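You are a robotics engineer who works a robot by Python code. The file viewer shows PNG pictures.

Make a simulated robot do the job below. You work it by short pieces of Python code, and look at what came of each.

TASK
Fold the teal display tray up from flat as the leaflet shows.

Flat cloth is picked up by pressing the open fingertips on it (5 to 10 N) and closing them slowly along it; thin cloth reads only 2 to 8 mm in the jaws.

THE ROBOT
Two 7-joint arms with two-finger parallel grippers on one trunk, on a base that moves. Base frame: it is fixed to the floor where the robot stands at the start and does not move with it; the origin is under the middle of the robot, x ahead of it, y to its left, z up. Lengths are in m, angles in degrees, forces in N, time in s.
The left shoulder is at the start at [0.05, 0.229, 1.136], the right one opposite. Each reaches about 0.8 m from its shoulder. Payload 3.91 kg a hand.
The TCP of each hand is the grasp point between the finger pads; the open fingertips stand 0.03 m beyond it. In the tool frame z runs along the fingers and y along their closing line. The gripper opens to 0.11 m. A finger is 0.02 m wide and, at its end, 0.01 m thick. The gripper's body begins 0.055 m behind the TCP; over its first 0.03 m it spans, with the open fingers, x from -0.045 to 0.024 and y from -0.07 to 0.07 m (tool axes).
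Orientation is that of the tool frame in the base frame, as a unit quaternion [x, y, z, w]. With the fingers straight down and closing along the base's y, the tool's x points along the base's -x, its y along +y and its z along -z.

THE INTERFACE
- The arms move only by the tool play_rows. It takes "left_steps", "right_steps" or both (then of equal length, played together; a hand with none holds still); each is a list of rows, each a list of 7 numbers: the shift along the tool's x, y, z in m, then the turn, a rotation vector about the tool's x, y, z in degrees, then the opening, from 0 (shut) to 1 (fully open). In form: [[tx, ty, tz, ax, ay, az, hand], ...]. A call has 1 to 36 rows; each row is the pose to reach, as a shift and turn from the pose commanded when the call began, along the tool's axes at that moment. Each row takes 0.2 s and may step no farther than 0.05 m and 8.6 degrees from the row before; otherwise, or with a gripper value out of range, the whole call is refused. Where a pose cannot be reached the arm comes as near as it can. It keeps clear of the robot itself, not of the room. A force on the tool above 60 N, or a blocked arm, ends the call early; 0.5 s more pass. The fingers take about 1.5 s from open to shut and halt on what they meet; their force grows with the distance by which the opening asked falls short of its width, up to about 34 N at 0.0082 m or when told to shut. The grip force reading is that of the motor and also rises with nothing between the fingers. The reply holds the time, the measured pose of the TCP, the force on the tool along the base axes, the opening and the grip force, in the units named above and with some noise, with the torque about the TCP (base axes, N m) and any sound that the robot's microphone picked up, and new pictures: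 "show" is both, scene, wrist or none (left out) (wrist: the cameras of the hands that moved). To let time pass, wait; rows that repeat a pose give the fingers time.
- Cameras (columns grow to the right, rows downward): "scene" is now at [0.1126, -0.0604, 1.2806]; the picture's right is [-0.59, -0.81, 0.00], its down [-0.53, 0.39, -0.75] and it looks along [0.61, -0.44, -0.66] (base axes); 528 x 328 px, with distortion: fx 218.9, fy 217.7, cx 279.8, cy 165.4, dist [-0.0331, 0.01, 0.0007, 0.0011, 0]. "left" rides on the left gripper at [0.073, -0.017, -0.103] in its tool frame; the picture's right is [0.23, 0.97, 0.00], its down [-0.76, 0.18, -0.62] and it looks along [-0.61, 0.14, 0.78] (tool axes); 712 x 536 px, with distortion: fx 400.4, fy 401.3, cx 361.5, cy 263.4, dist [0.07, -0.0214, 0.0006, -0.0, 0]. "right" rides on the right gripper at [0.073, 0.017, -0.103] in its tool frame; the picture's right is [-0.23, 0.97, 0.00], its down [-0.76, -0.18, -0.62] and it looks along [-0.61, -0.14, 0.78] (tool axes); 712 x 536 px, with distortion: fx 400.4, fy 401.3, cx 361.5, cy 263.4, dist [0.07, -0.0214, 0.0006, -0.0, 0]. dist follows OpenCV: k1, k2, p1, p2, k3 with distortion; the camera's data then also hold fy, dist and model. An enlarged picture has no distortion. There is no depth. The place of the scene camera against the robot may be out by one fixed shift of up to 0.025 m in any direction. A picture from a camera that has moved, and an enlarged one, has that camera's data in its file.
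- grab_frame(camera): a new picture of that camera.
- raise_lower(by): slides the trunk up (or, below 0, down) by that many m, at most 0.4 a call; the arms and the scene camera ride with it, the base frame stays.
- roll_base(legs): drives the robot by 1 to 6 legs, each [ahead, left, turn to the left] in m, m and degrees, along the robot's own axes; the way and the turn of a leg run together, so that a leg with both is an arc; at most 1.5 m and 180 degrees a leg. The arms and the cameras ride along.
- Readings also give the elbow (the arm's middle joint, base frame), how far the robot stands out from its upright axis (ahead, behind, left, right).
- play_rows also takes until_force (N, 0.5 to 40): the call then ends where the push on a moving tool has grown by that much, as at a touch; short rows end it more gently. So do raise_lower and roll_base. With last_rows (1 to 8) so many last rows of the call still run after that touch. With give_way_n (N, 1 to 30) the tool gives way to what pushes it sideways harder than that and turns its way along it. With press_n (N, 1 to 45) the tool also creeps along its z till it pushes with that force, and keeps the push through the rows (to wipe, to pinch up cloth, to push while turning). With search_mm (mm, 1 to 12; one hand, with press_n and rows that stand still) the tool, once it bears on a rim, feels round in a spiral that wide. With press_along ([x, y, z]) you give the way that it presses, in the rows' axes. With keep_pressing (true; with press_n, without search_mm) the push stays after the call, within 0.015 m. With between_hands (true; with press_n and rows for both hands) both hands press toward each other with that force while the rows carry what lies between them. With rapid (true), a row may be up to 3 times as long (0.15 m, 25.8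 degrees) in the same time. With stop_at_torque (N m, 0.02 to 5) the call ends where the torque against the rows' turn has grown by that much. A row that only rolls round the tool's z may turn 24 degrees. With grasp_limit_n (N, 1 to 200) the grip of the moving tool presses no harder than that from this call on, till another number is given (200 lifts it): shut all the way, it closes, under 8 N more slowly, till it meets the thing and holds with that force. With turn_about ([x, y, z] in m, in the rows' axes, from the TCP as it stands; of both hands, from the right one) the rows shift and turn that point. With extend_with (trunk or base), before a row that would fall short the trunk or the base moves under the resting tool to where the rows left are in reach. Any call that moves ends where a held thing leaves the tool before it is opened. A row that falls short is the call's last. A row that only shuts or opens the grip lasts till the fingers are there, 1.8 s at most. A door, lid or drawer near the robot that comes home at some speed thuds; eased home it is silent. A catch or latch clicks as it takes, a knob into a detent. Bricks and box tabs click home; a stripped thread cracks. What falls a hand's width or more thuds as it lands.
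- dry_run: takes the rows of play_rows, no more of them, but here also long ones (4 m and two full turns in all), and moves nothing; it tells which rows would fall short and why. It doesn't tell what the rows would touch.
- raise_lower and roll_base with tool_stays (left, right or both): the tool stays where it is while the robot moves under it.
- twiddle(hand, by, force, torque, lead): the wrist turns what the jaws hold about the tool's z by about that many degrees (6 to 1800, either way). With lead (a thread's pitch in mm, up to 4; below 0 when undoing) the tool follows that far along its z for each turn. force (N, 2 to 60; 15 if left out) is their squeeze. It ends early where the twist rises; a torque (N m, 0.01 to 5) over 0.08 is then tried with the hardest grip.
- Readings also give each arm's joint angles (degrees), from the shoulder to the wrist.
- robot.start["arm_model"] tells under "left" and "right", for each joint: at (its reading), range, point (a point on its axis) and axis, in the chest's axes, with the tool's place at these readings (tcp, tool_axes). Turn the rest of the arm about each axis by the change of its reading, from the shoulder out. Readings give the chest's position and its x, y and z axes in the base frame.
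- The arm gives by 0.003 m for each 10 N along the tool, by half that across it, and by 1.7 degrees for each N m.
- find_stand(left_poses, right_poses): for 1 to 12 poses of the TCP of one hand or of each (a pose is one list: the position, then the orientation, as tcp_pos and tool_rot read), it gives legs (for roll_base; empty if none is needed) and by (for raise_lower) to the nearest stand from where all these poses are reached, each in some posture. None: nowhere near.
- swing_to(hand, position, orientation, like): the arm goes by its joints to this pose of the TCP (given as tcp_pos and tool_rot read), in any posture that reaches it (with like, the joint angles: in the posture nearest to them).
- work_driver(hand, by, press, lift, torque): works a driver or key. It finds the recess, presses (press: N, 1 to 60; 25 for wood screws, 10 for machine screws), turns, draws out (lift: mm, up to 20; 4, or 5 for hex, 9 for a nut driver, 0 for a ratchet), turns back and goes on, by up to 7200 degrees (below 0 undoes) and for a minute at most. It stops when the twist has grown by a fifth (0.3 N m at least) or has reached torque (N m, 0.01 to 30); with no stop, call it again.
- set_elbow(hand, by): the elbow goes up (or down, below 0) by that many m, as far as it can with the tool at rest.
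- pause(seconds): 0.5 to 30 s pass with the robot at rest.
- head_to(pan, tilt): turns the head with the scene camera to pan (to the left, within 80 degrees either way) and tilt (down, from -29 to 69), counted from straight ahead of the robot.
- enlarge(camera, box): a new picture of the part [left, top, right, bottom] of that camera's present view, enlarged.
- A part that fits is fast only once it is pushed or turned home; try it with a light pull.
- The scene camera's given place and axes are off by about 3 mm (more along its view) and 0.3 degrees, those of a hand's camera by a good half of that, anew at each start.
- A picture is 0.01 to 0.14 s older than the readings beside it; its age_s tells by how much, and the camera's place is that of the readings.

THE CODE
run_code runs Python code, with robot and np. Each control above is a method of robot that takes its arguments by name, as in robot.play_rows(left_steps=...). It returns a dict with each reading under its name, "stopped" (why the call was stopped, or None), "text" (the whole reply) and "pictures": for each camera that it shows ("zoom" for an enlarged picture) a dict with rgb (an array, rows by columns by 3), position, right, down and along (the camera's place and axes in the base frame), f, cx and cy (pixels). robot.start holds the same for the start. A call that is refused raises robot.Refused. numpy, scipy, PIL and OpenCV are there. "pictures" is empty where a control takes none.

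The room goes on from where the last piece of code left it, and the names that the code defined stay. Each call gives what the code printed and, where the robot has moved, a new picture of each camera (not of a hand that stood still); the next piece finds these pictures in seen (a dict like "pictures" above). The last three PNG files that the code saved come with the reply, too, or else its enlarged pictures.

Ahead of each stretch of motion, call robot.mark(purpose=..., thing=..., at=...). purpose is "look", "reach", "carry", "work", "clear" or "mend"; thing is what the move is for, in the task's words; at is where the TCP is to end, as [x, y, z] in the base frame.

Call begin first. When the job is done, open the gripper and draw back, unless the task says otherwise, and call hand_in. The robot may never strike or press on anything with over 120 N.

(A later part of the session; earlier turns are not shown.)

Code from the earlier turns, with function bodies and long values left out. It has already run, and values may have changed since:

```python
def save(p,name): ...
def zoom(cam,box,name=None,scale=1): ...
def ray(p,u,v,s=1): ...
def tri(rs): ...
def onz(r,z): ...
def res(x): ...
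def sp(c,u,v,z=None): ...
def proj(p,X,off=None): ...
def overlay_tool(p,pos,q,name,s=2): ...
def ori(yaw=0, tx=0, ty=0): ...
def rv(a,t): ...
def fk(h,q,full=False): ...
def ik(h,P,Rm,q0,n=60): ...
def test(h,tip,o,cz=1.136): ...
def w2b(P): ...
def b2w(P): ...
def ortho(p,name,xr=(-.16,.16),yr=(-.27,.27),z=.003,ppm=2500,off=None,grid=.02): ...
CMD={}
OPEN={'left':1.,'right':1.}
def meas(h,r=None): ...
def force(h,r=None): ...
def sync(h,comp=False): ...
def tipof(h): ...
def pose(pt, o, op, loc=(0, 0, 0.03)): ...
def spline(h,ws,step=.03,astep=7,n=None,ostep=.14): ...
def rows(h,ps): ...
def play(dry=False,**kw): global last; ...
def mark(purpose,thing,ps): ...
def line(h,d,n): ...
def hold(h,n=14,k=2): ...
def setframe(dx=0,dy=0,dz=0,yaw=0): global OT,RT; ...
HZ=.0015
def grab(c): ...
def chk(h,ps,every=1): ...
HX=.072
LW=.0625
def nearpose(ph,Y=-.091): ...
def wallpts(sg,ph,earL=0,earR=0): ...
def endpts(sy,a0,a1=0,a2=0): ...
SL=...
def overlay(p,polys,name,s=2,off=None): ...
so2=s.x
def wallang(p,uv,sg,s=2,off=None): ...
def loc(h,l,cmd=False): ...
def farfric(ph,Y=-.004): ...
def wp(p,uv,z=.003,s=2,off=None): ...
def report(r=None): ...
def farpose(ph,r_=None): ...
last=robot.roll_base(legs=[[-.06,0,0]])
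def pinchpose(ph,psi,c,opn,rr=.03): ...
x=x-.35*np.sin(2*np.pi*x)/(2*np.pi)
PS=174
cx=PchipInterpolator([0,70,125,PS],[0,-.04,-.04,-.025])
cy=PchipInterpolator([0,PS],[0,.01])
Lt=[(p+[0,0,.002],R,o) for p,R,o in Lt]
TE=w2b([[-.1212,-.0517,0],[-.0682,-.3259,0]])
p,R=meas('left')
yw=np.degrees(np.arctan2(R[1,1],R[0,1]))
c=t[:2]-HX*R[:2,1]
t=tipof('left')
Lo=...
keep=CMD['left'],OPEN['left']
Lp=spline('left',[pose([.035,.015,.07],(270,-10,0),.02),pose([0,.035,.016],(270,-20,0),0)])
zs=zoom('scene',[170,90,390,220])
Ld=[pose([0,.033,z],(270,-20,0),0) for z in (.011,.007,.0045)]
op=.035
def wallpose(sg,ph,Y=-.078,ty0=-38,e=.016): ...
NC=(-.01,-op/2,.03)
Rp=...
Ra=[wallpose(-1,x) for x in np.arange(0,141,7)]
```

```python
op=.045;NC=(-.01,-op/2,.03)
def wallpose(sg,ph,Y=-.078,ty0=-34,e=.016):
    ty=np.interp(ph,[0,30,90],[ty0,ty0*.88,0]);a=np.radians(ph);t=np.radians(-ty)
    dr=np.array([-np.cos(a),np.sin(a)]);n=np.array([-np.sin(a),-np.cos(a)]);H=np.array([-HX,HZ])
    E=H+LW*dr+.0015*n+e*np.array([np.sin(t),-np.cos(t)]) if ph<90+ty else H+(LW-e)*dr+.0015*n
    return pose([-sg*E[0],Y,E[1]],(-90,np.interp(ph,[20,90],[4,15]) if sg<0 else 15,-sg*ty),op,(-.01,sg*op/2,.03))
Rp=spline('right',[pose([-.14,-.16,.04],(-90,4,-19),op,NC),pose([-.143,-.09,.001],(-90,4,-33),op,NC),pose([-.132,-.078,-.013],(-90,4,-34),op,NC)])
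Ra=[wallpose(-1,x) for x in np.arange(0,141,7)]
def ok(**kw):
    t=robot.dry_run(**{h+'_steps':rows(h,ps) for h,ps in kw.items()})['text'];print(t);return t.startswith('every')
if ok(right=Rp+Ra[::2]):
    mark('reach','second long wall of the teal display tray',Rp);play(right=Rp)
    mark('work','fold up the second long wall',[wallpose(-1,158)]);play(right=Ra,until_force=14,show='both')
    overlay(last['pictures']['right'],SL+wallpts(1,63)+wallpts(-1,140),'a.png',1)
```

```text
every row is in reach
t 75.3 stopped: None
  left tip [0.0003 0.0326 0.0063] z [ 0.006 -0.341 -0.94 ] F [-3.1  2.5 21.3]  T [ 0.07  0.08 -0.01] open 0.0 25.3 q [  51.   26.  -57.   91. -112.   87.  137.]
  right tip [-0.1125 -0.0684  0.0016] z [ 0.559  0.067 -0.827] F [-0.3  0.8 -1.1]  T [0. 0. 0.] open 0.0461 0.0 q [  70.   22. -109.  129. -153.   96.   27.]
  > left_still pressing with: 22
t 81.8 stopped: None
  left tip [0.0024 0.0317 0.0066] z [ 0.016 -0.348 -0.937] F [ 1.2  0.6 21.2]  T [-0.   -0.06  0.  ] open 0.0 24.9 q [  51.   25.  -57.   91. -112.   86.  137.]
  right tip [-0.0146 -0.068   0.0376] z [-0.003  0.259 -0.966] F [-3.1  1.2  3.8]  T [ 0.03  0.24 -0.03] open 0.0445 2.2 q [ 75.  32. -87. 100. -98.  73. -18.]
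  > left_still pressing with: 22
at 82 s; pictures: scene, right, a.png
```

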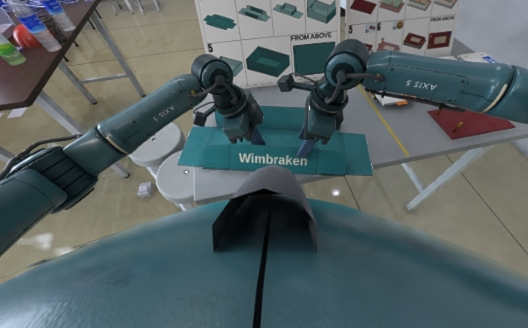

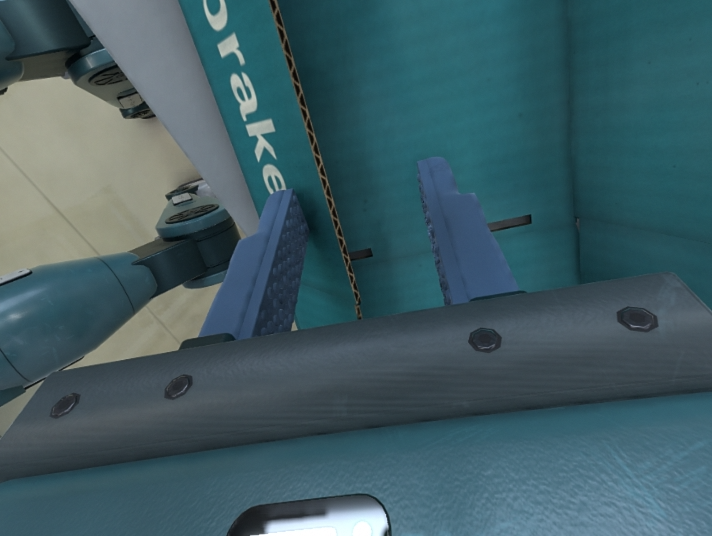

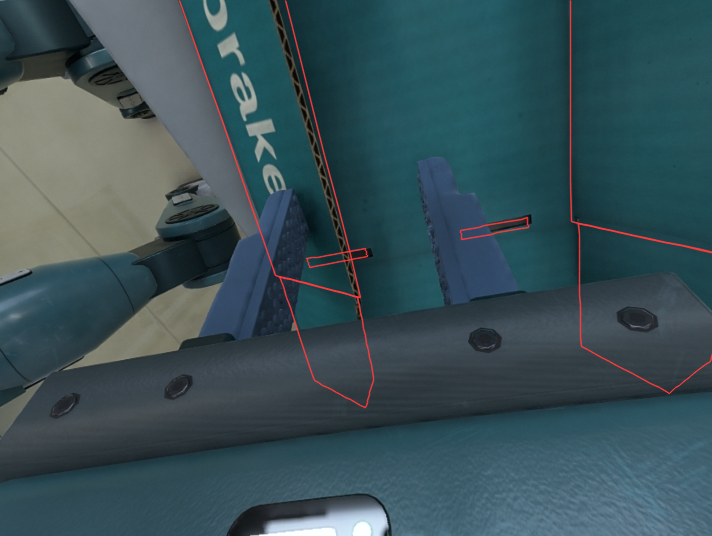

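```python
setframe(dx=.0022,dy=.001)
Ra=[wallpose(-1,x,Y=-.079) for x in [144,150,155,160,164,164,164]]
play(right=Ra,until_force=8,show='wrist');overlay(last['pictures']['right'],SL+wallpts(1,63)+wallpts(-1,160),'a.png',1)
Rc_=[wallpose(-1,x,Y=-.079) for x in [155,140,125,110,97]]+[pose([-.078,-.079,.056],(-90,15,0),op,NC),pose([-.078,-.079,.068],(-90,15,0),op,NC),pose([-.068,-.079,.076],(-90,15,0),op,NC)]
mark('clear','second long wall',Rc_);play(right=Rc_,show='both');overlay(last['pictures']['right'],SL+wallpts(1,63)+wallpts(-1,80),'b.png')
```

```text
t 83.0 stopped: stopped in row 3 (right hand): the force on the tool changed by as much as was asked; the commanded pose now lies on the row's line, as far along as the tool got
  left tip [0.0003 0.0306 0.0066] z [ 0.016 -0.348 -0.937] F [ 1.2  0.5 22.2]  T [-0.01 -0.03  0.02] open 0.0 24.5 q [  51.   25.  -57.   91. -112.   86.  137.]
  right tip [-0.0157 -0.0691  0.0374] z [-0.014  0.26  -0.966] F [-4.5 -0.6  2.5]  T [-0.    0.19 -0.01] open 0.0445 2.3 q [ 75.  32. -87.  99. -98.  73. -19.]
  > left_still pressing with: 22
t 84.9 stopped: None
  left tip [0.0002 0.0307 0.0065] z [ 0.012 -0.346 -0.938] F [ 0.1  0.3 23.4]  T [ 0.02  0.02 -0.02] open 0.0 24.7 q [  51.   25.  -57.   91. -112.   86.  137.]
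  right tip [-0.044  -0.0685  0.0778] z [ 0.016  0.252 -0.968] F [ 0.5 -0.  -0.2]  T [-0.02 -0.01 -0.02] open 0.0438 0.0 q [ 78.  34. -85. 109. -98.  77. -11.]
  > left_still pressing with: 22
at 85 s; pictures: scene, right, a.png, b.png
```

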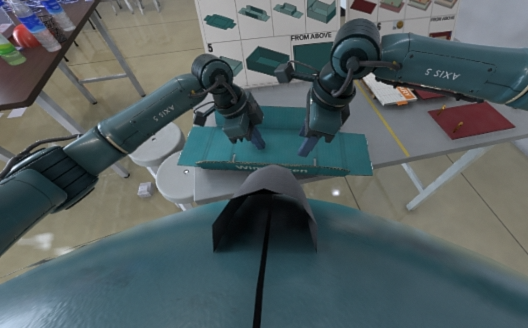

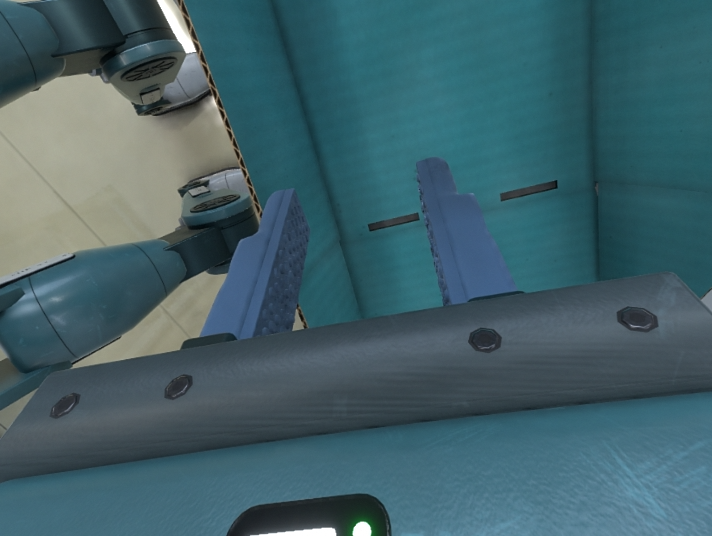

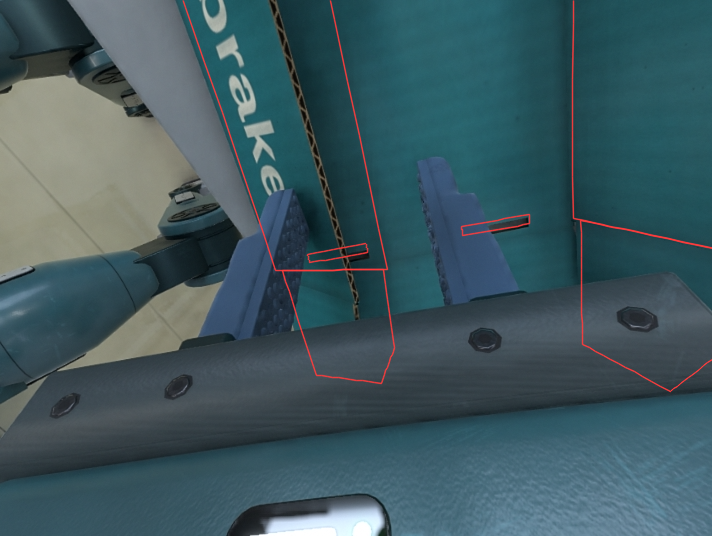

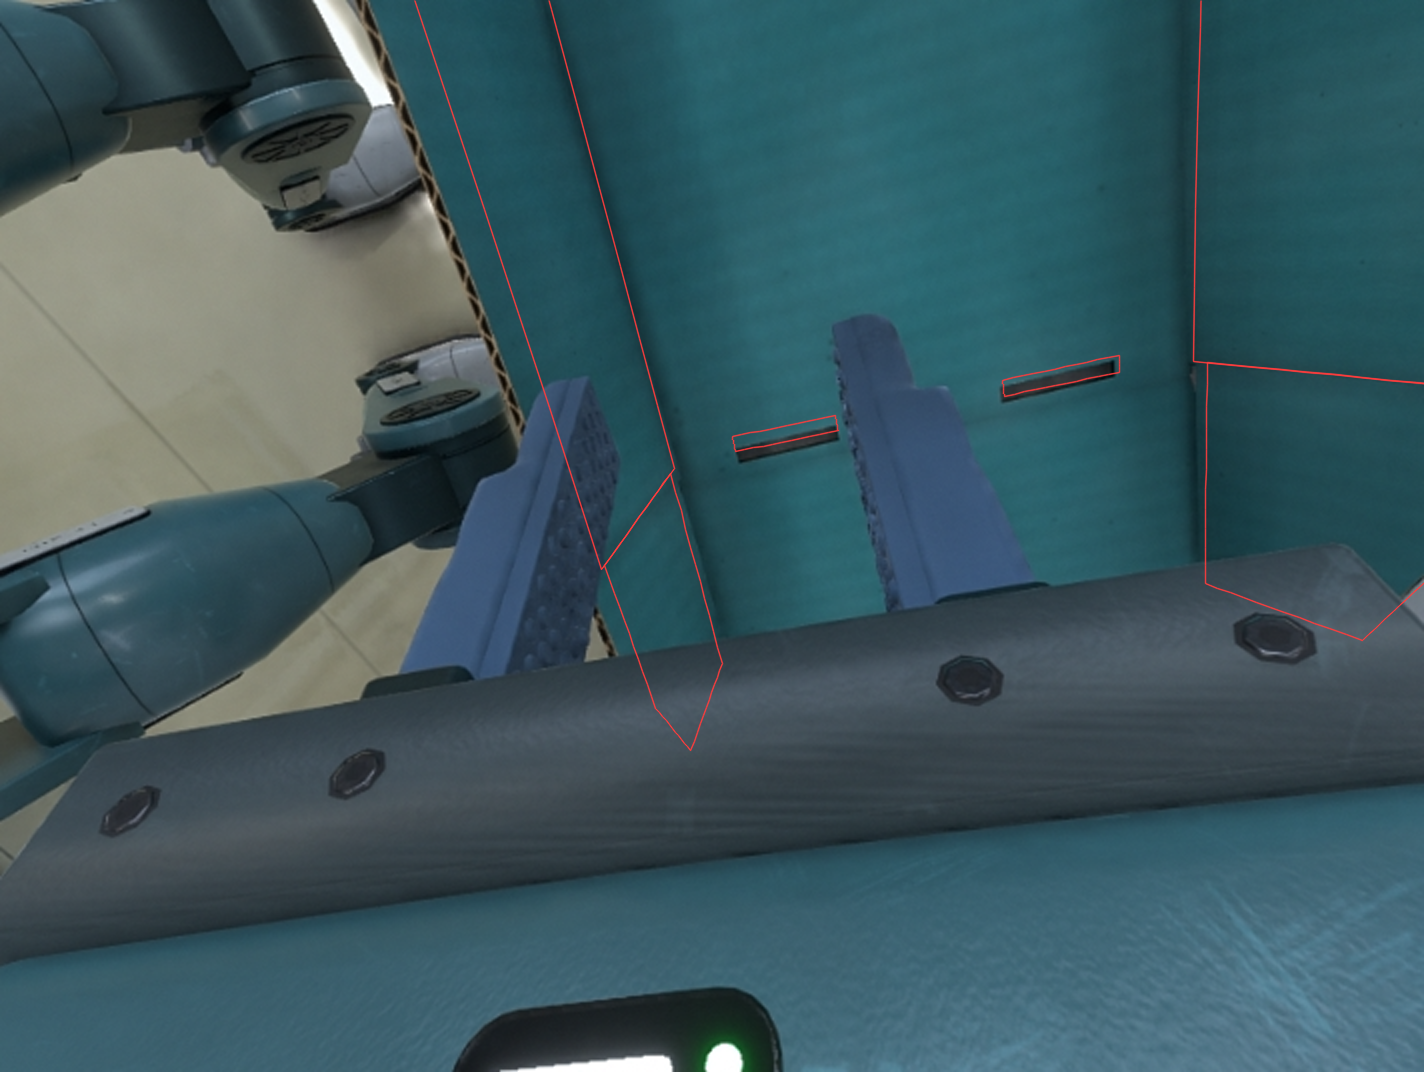

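```python
PR=grab('right');PL=grab('left')
for uv in [(738,462),(837,440),(1003,402),(1115,376)]: print(wp(PR,uv))
print([wallang(PR,uv,-1) for uv in [(366,5),(450,235),(515,420)]])
zs=zoom('scene',[170,90,390,220]);overlay(zs,SL+wallpts(1,63)+wallpts(-1,70)+endpts(1,0)+endpts(-1,0),'a.png',off=so2)
overlay(PL,SL+wallpts(1,63)+wallpts(-1,70),'b.png')
```

```text
[-0.053 -0.108  0.003]
[-0.0238 -0.1075  0.003 ]
[ 0.0226 -0.1063  0.003 ]
[ 0.0518 -0.1056  0.003 ]
[np.float64(71.1693957650106), np.float64(71.6331748517286), np.float64(71.67957973572108)]
at 85 s; pictures: a.png, b.png
```

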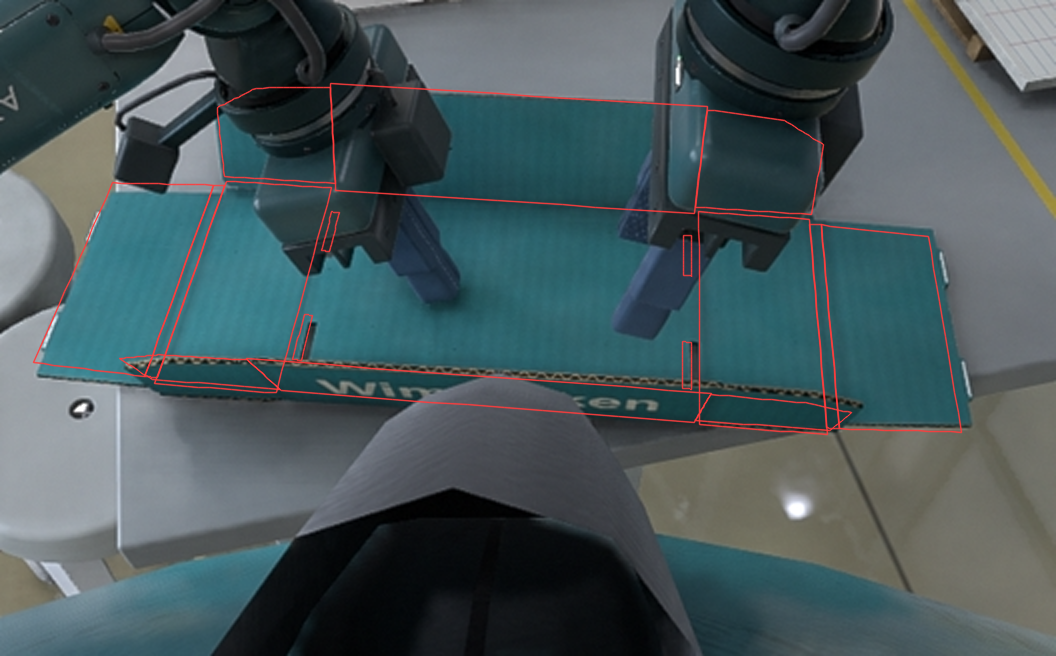

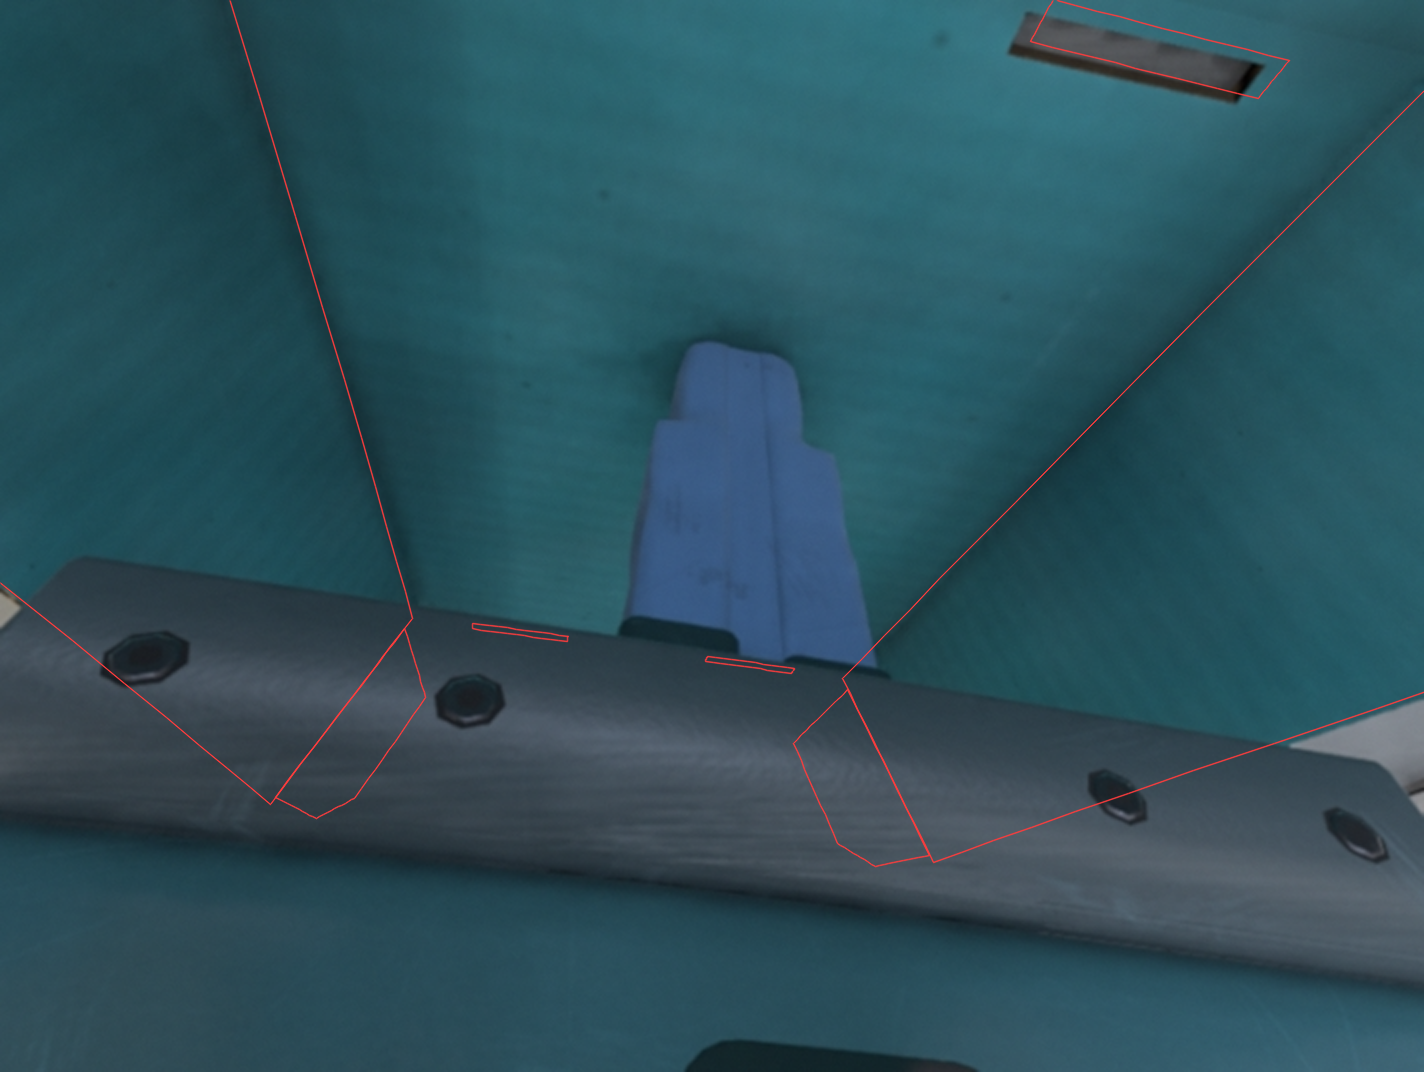

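```python
setframe(dx=-.002,dy=-.0028,yaw=1.1);sync('right')
FCo=(-.01,op/2,.03)
Rp=spline('right',[pose([.06,-.078,.078],(-90,15,2),op,FCo),pose([.109,-.078,.066],(-90,15,6),op,FCo),pose([.104,-.078,.044],(-90,15,7),op,FCo)])
def fw(ph): return wallpose(1,ph,ty0=-18)
Ra=[fw(x) for x in [68,77,87,97,107,117,126,133,138,142,144,144]]
if ok(right=Rp+Ra):
    mark('reach','far long wall of the teal display tray',Rp);play(right=Rp)
    mark('work','set the crease of the far long wall',Ra);play(right=Ra,show='both')
    overlay(last['pictures']['right'],SL+wallpts(1,135)+wallpts(-1,72),'a.png')
```

```text
every row is in reach
t 86.9 stopped: None
  left tip [0.0029 0.0334 0.0065] z [ 0.006 -0.346 -0.938] F [-1.   0.2 22.3]  T [ 0.04  0.01 -0.01] open 0.0 24.7 q [  51.   25.  -57.   91. -112.   86.  137.]
  right tip [ 0.0828 -0.0698  0.0482] z [-0.119  0.26  -0.958] F [-0.5  0.3 -0.8]  T [-0.01  0.02  0.04] open 0.0438 0.1 q [ 77.  20. -82.  65. -87.  81. -42.]
  > left_still pressing with: 22
t 89.4 stopped: None
  left tip [0.0029 0.0334 0.0065] z [ 0.006 -0.346 -0.938] F [-0.8  1.5 23.2]  T [ 0.01  0.04 -0.02] open 0.0 24.8 q [  51.   25.  -57.   91. -112.   86.  137.]
  right tip [ 0.0168 -0.0694  0.0359] z [ 0.014  0.265 -0.964] F [ 6.2 -0.1  6. ]  T [-0.03 -0.33 -0.02] open 0.0449 2.9 q [ 75.  31. -86.  93. -98.  73. -25.]
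  > left_still pressing with: 22
at 89 s; pictures: scene, right, a.png
```

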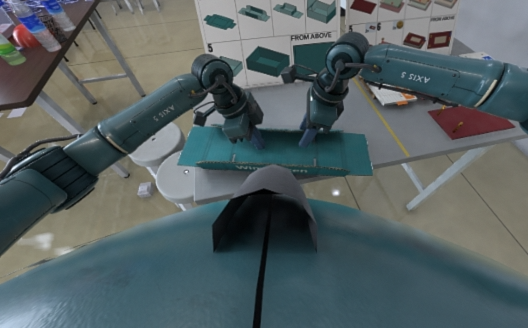

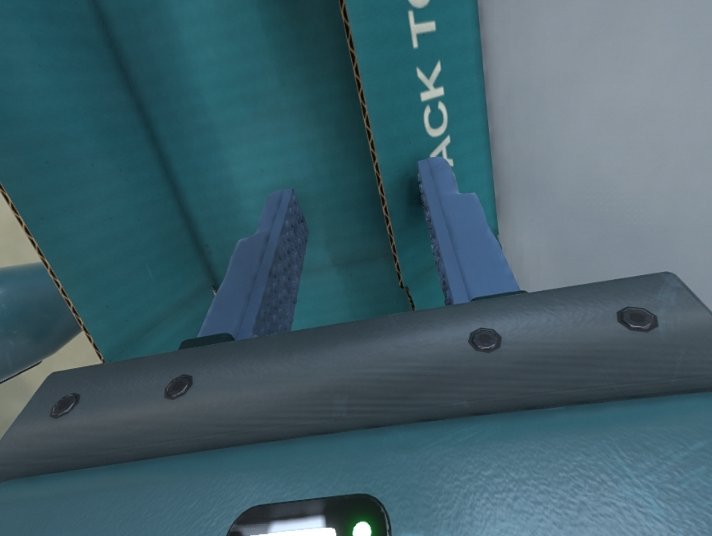

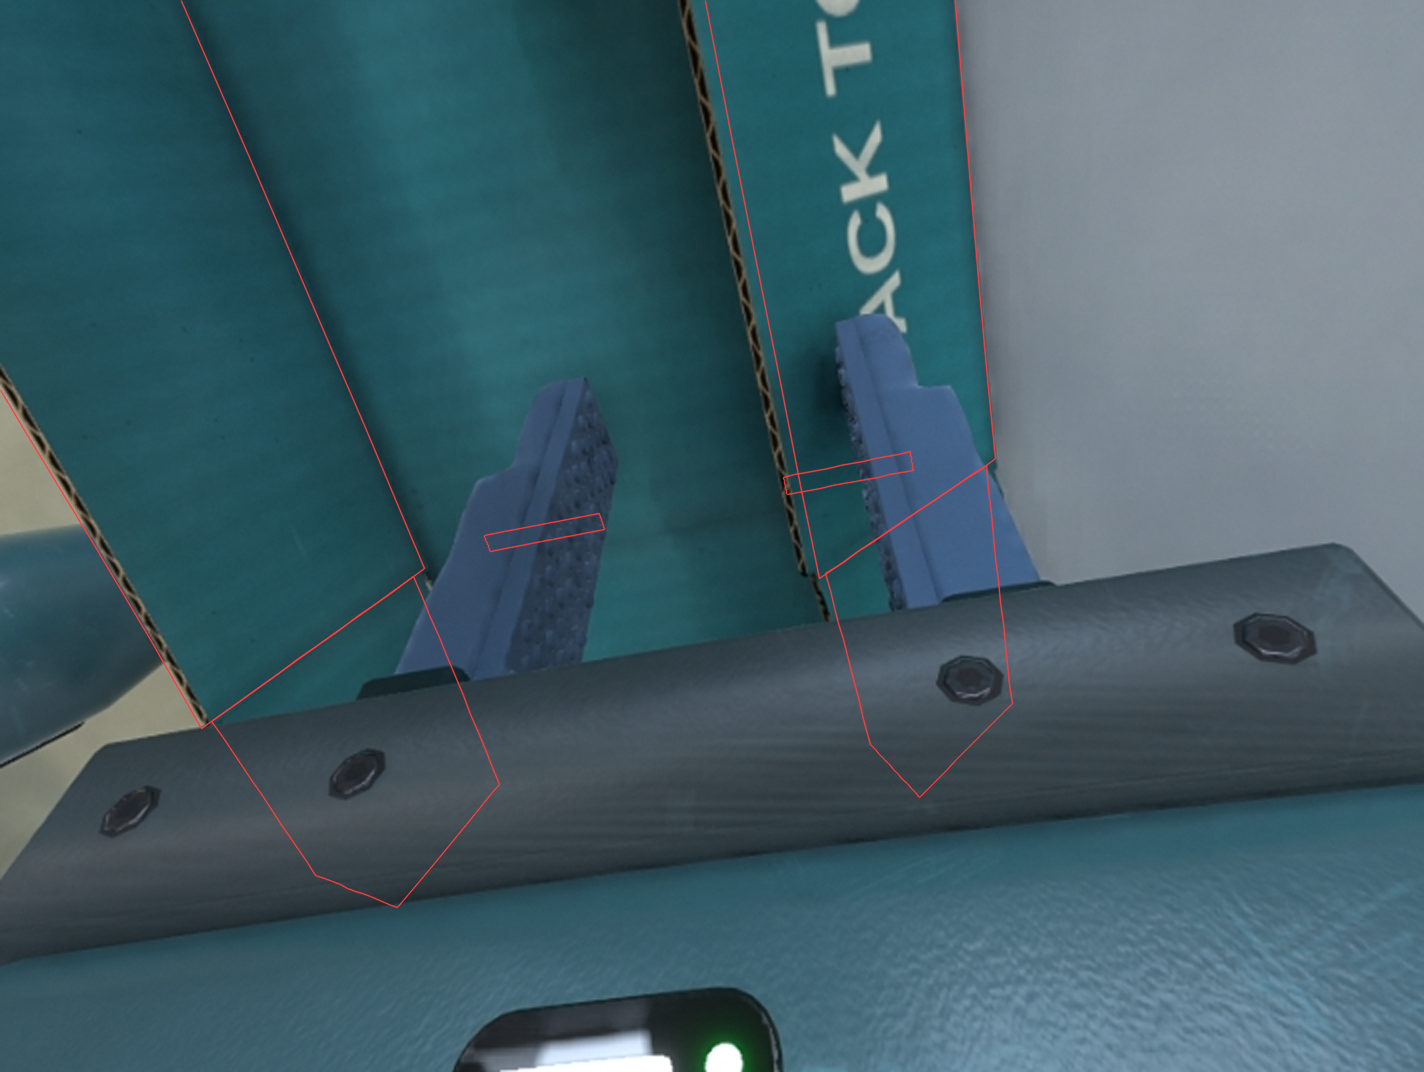

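```python
def earpose(h,sx,sy,x,y,z=.022,opn=.045,tilt=8,yaw=-90):
    R=ori(yaw,-sy*tilt,0);lx=.01*np.sign(R[1,0])*-sy;ly=opn/2*np.sign(R[0,1])*sx
    return pose([sx*x,sy*y,z],R,opn,(lx,ly,.03))
EW=[(.085,.151),(.058,.148),(.041,.130),(.035,.108),(.037,.094),(.044,.0805)]
Rp=spline('right',[fw(125),fw(100),earpose('right',1,-1,.096,.078,.04),earpose('right',1,-1,.099,.125,.027),earpose('right',1,-1,.095,.150)],step=.02)
mark('reach','far right ear of the teal display tray',Rp);play(right=Rp,show='wrist');overlay(last['pictures']['right'],SL+wallpts(1,75)+wallpts(-1,72),'a.png',1)
Ra=spline('right',[earpose('right',1,-1,*w) for w in EW],step=.01)
mark('work','fold in the far right ear',Ra);play(right=Ra,until_force=8,show='both')
overlay(last['pictures']['right'],SL+wallpts(1,68,0,135)+wallpts(-1,72),'b.png')
```

```text
t 92.1 stopped: None
  left tip [0.0029 0.0334 0.0065] z [ 0.006 -0.346 -0.938] F [-1.  -0.3 22.6]  T [-0.03  0.03 -0.01] open 0.0 24.8 q [  51.   25.  -58.   91. -112.   86.  137.]
  right tip [ 0.0719 -0.1588  0.019 ] z [-0.003  0.147 -0.989] F [-0.   0.4  0.4]  T [-0.04  0.01 -0.02] open 0.0437 0.2 q [ 77.  34. -88.  81. -94.  77. -40.]
  > left_still pressing with: 22
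t 97.1 stopped: None
  left tip [0.0029 0.0334 0.0065] z [ 0.006 -0.346 -0.938] F [-1.4  1.2 22.7]  T [ 0.01  0.02 -0.02] open 0.0 24.6 q [  51.   25.  -58.   91. -112.   86.  137.]
  right tip [ 0.0223 -0.0901  0.0197] z [-0.004  0.145 -0.989] F [-0.2 -1.4  0. ]  T [-0.05  0.03 -0.05] open 0.0437 0.0 q [ 76.  29. -89.  90. -98.  77. -25.]
  > left_still pressing with: 22
at 97 s; pictures: scene, right, a.png, b.png
```

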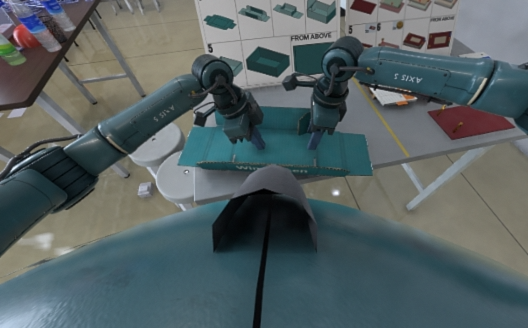

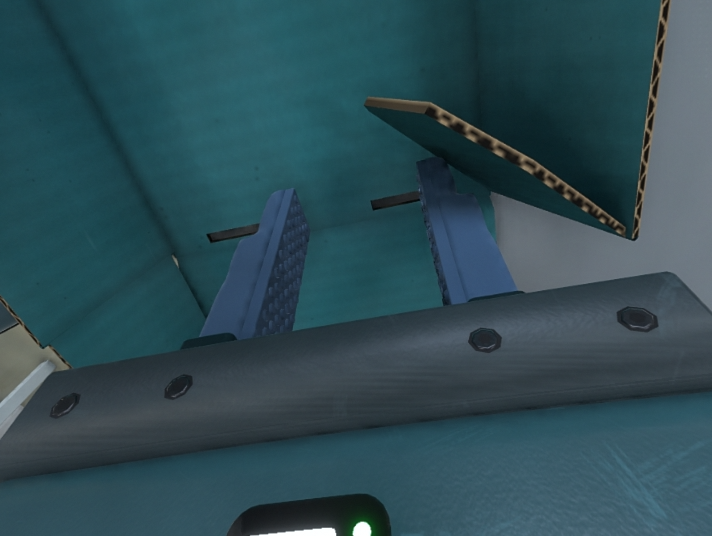

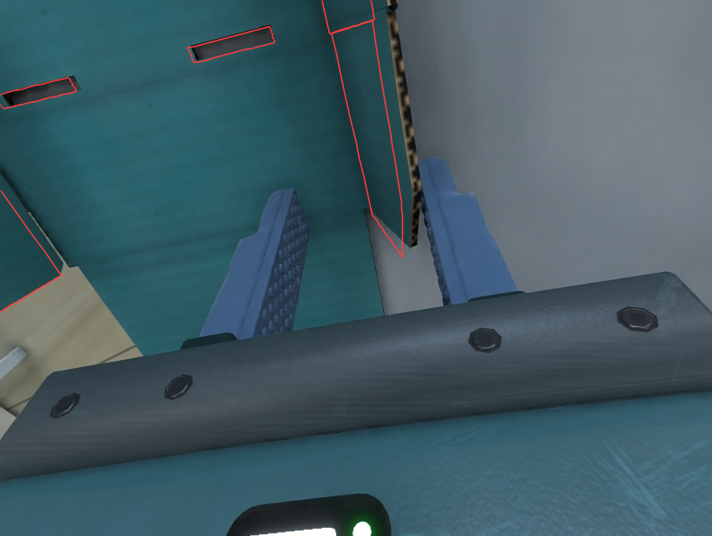

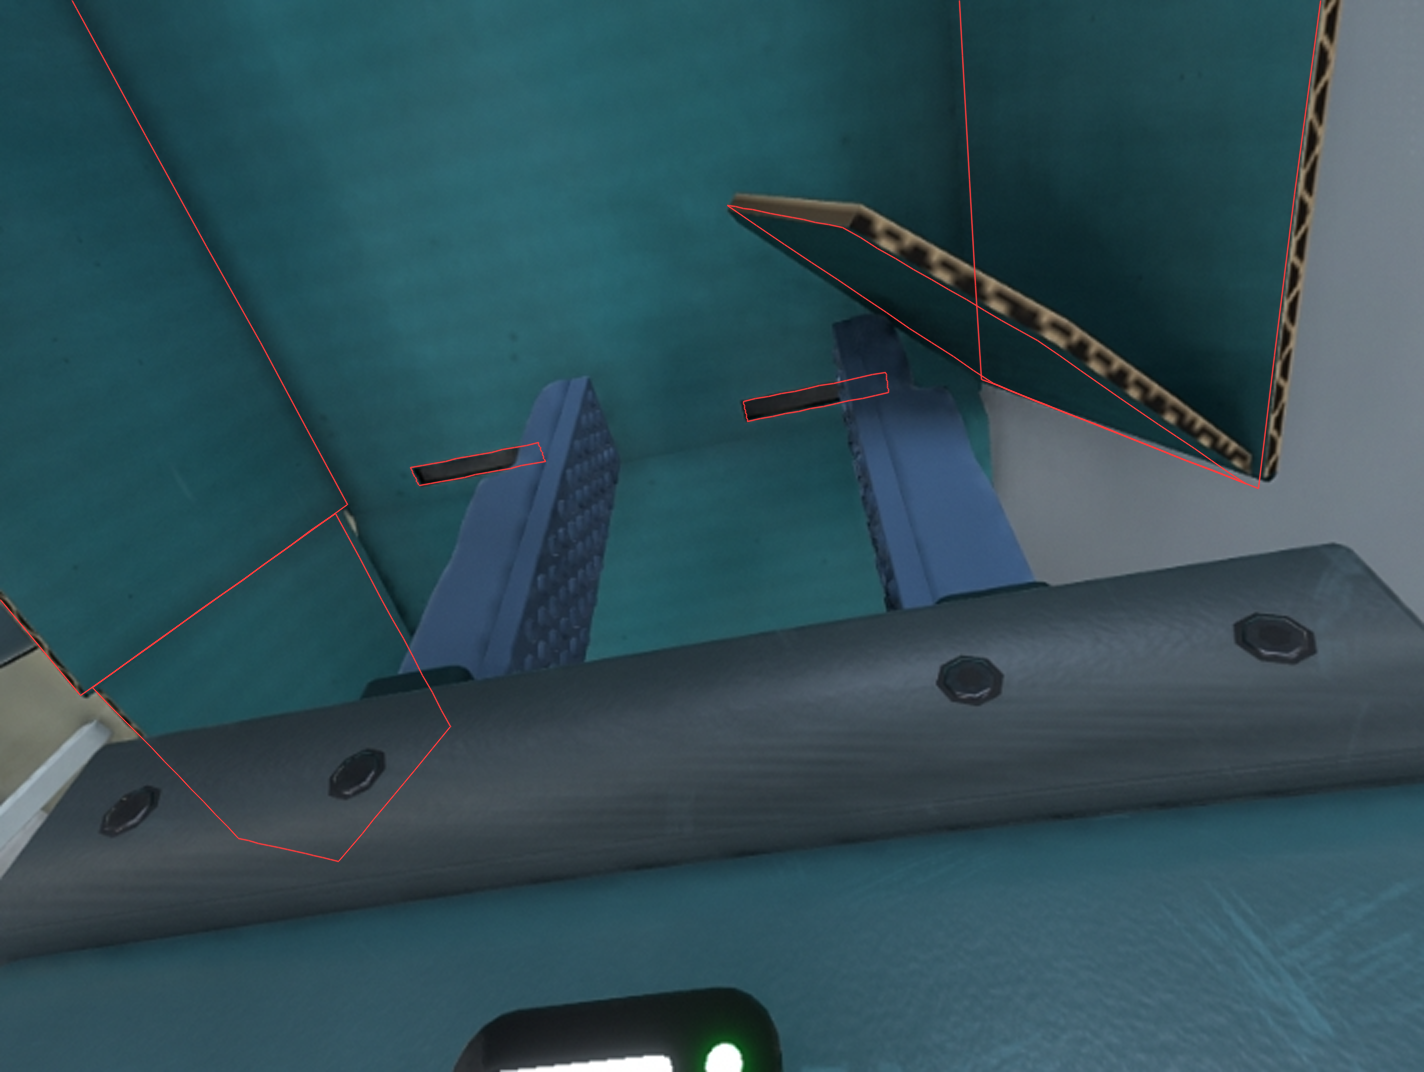

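```python
EA=[(.018,.135),(.062,.183),(.096,.182),(.096,.152)]
Rp=spline('right',[earpose('right',-1,-1,*w) for w in EA],step=.022)
mark('reach','near right ear of the teal display tray',Rp);play(right=Rp,show='wrist');overlay(last['pictures']['right'],SL+wallpts(1,71,0,70)+wallpts(-1,72),'a.png')
Ra=spline('right',[earpose('right',-1,-1,*w) for w in EW],step=.011)
mark('work','fold in the near right ear',Ra);play(right=Ra,show='both')
overlay(last['pictures']['right'],SL+wallpts(1,71,0,70)+wallpts(-1,68,0,135),'b.png')
```

```text
t 99.9 stopped: None
  left tip [0.0029 0.0334 0.0065] z [ 0.006 -0.346 -0.938] F [-1.3  2.  21.8]  T [ 0.04  0.03 -0.02] open 0.0 24.7 q [  51.   25.  -57.   91. -112.   86.  137.]
  right tip [-0.0721 -0.163   0.0204] z [-0.002  0.144 -0.99 ] F [ 1.4 -0.1  0.2]  T [-0.02 -0.   -0.02] open 0.0437 0.1 q [  74.   48.  -91.  117. -103.   76.  -17.]
  > left_still pressing with: 22
t 103.5 stopped: None
  left tip [0.003  0.0334 0.0065] z [ 0.006 -0.346 -0.938] F [-0.6  1.8 22.2]  T [0.03 0.02 0.  ] open 0.0 24.8 q [  51.   25.  -57.   91. -112.   86.  137.]
  right tip [-0.0219 -0.0914  0.02  ] z [-0.001  0.144 -0.99 ] F [ 0.5 -1.7  0.2]  T [-0.07 -0.02  0.05] open 0.0463 0.1 q [  75.   32.  -89.  101. -101.   77.  -18.]
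  > left_still pressing with: 22
at 103 s; pictures: scene, right, a.png, b.png
```

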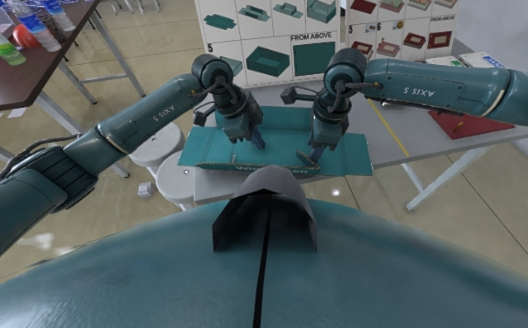

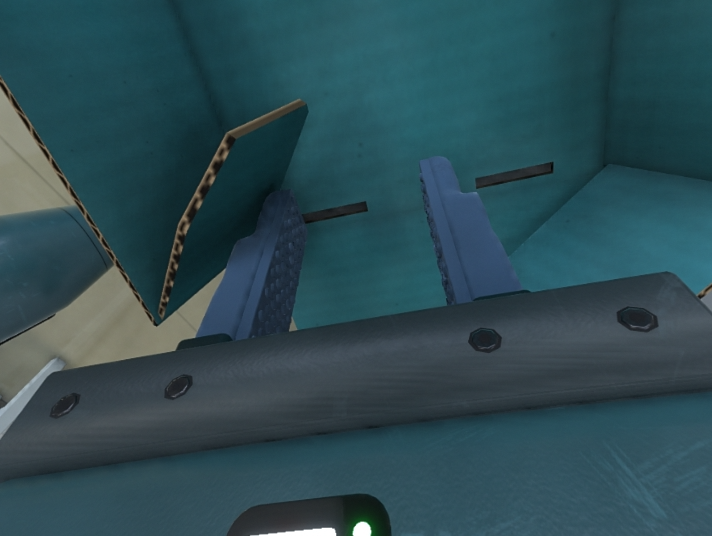

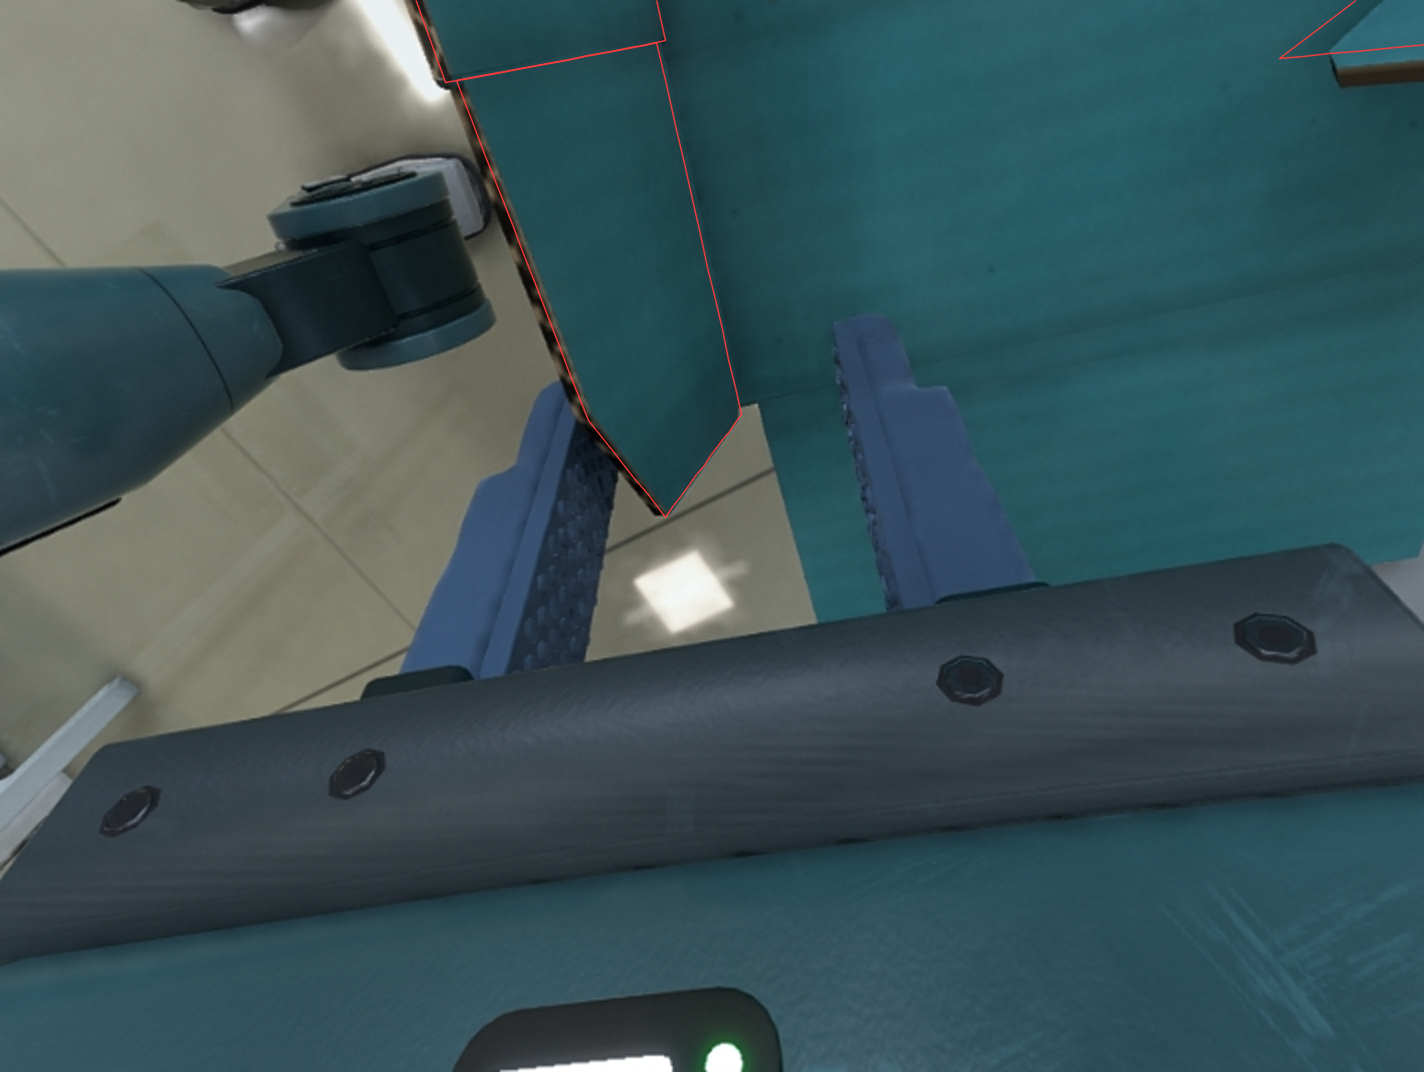

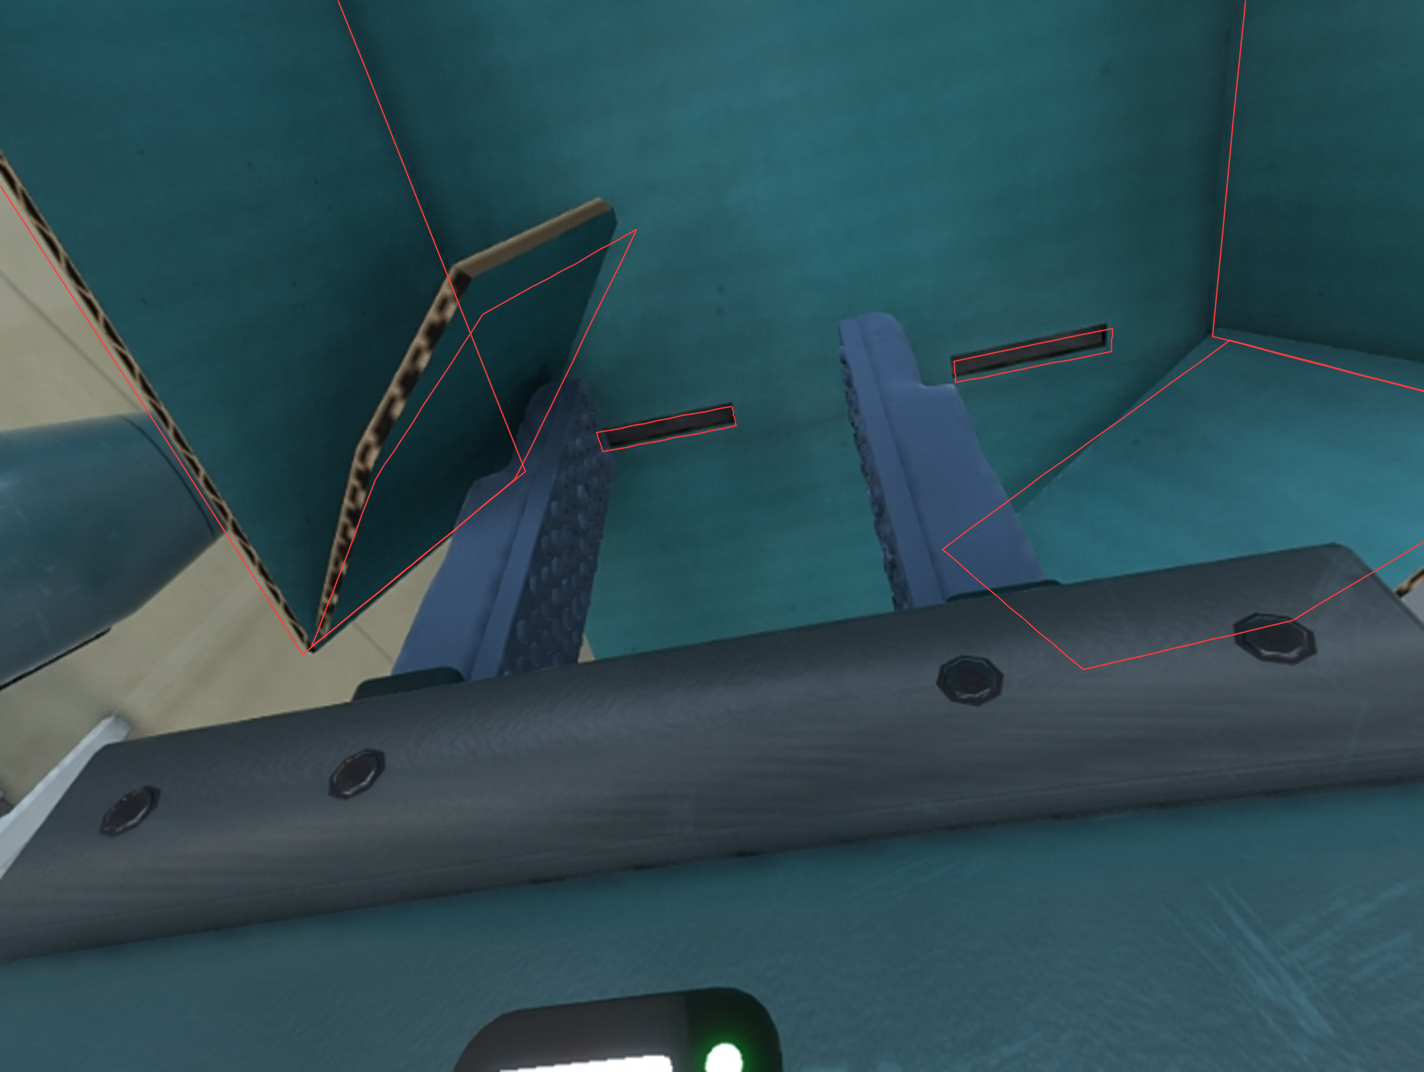

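```python
Rp=spline('right',[pose([.004,-.080,.02],(-90,12,0),.045),pose([.018,-.062,.017],(-90,17,0),.045),pose([.016,-.056,.011],(-90,18,0),.045)],step=.014)
mark('reach','base of the teal display tray',Rp);play(right=Rp,show='both')
overlay(last['pictures']['right'],SL+wallpts(1,71,0,61)+wallpts(-1,72,0,68),'a.png',1)
zs=zoom('scene',[170,90,390,220]);overlay(zs,SL+wallpts(1,71,0,61)+wallpts(-1,72,0,68),'b.png',off=so2)
```

```text
t 105.4 stopped: None
  left tip [0.003  0.0334 0.0065] z [ 0.006 -0.346 -0.938] F [ 0.2  0.1 22.5]  T [ 0.03 -0.03  0.01] open 0.0 24.5 q [  51.   25.  -57.   91. -112.   86.  137.]
  right tip [ 0.0167 -0.0564  0.0107] z [-0.004  0.313 -0.95 ] F [ 1.  -0.3  1.3]  T [ 0.    0.03 -0.02] open 0.0463 0.1 q [ 71.  29. -86.  90. -98.  69. -27.]
  > left_still pressing with: 22
at 105 s; pictures: scene, right, a.png, b.png
```

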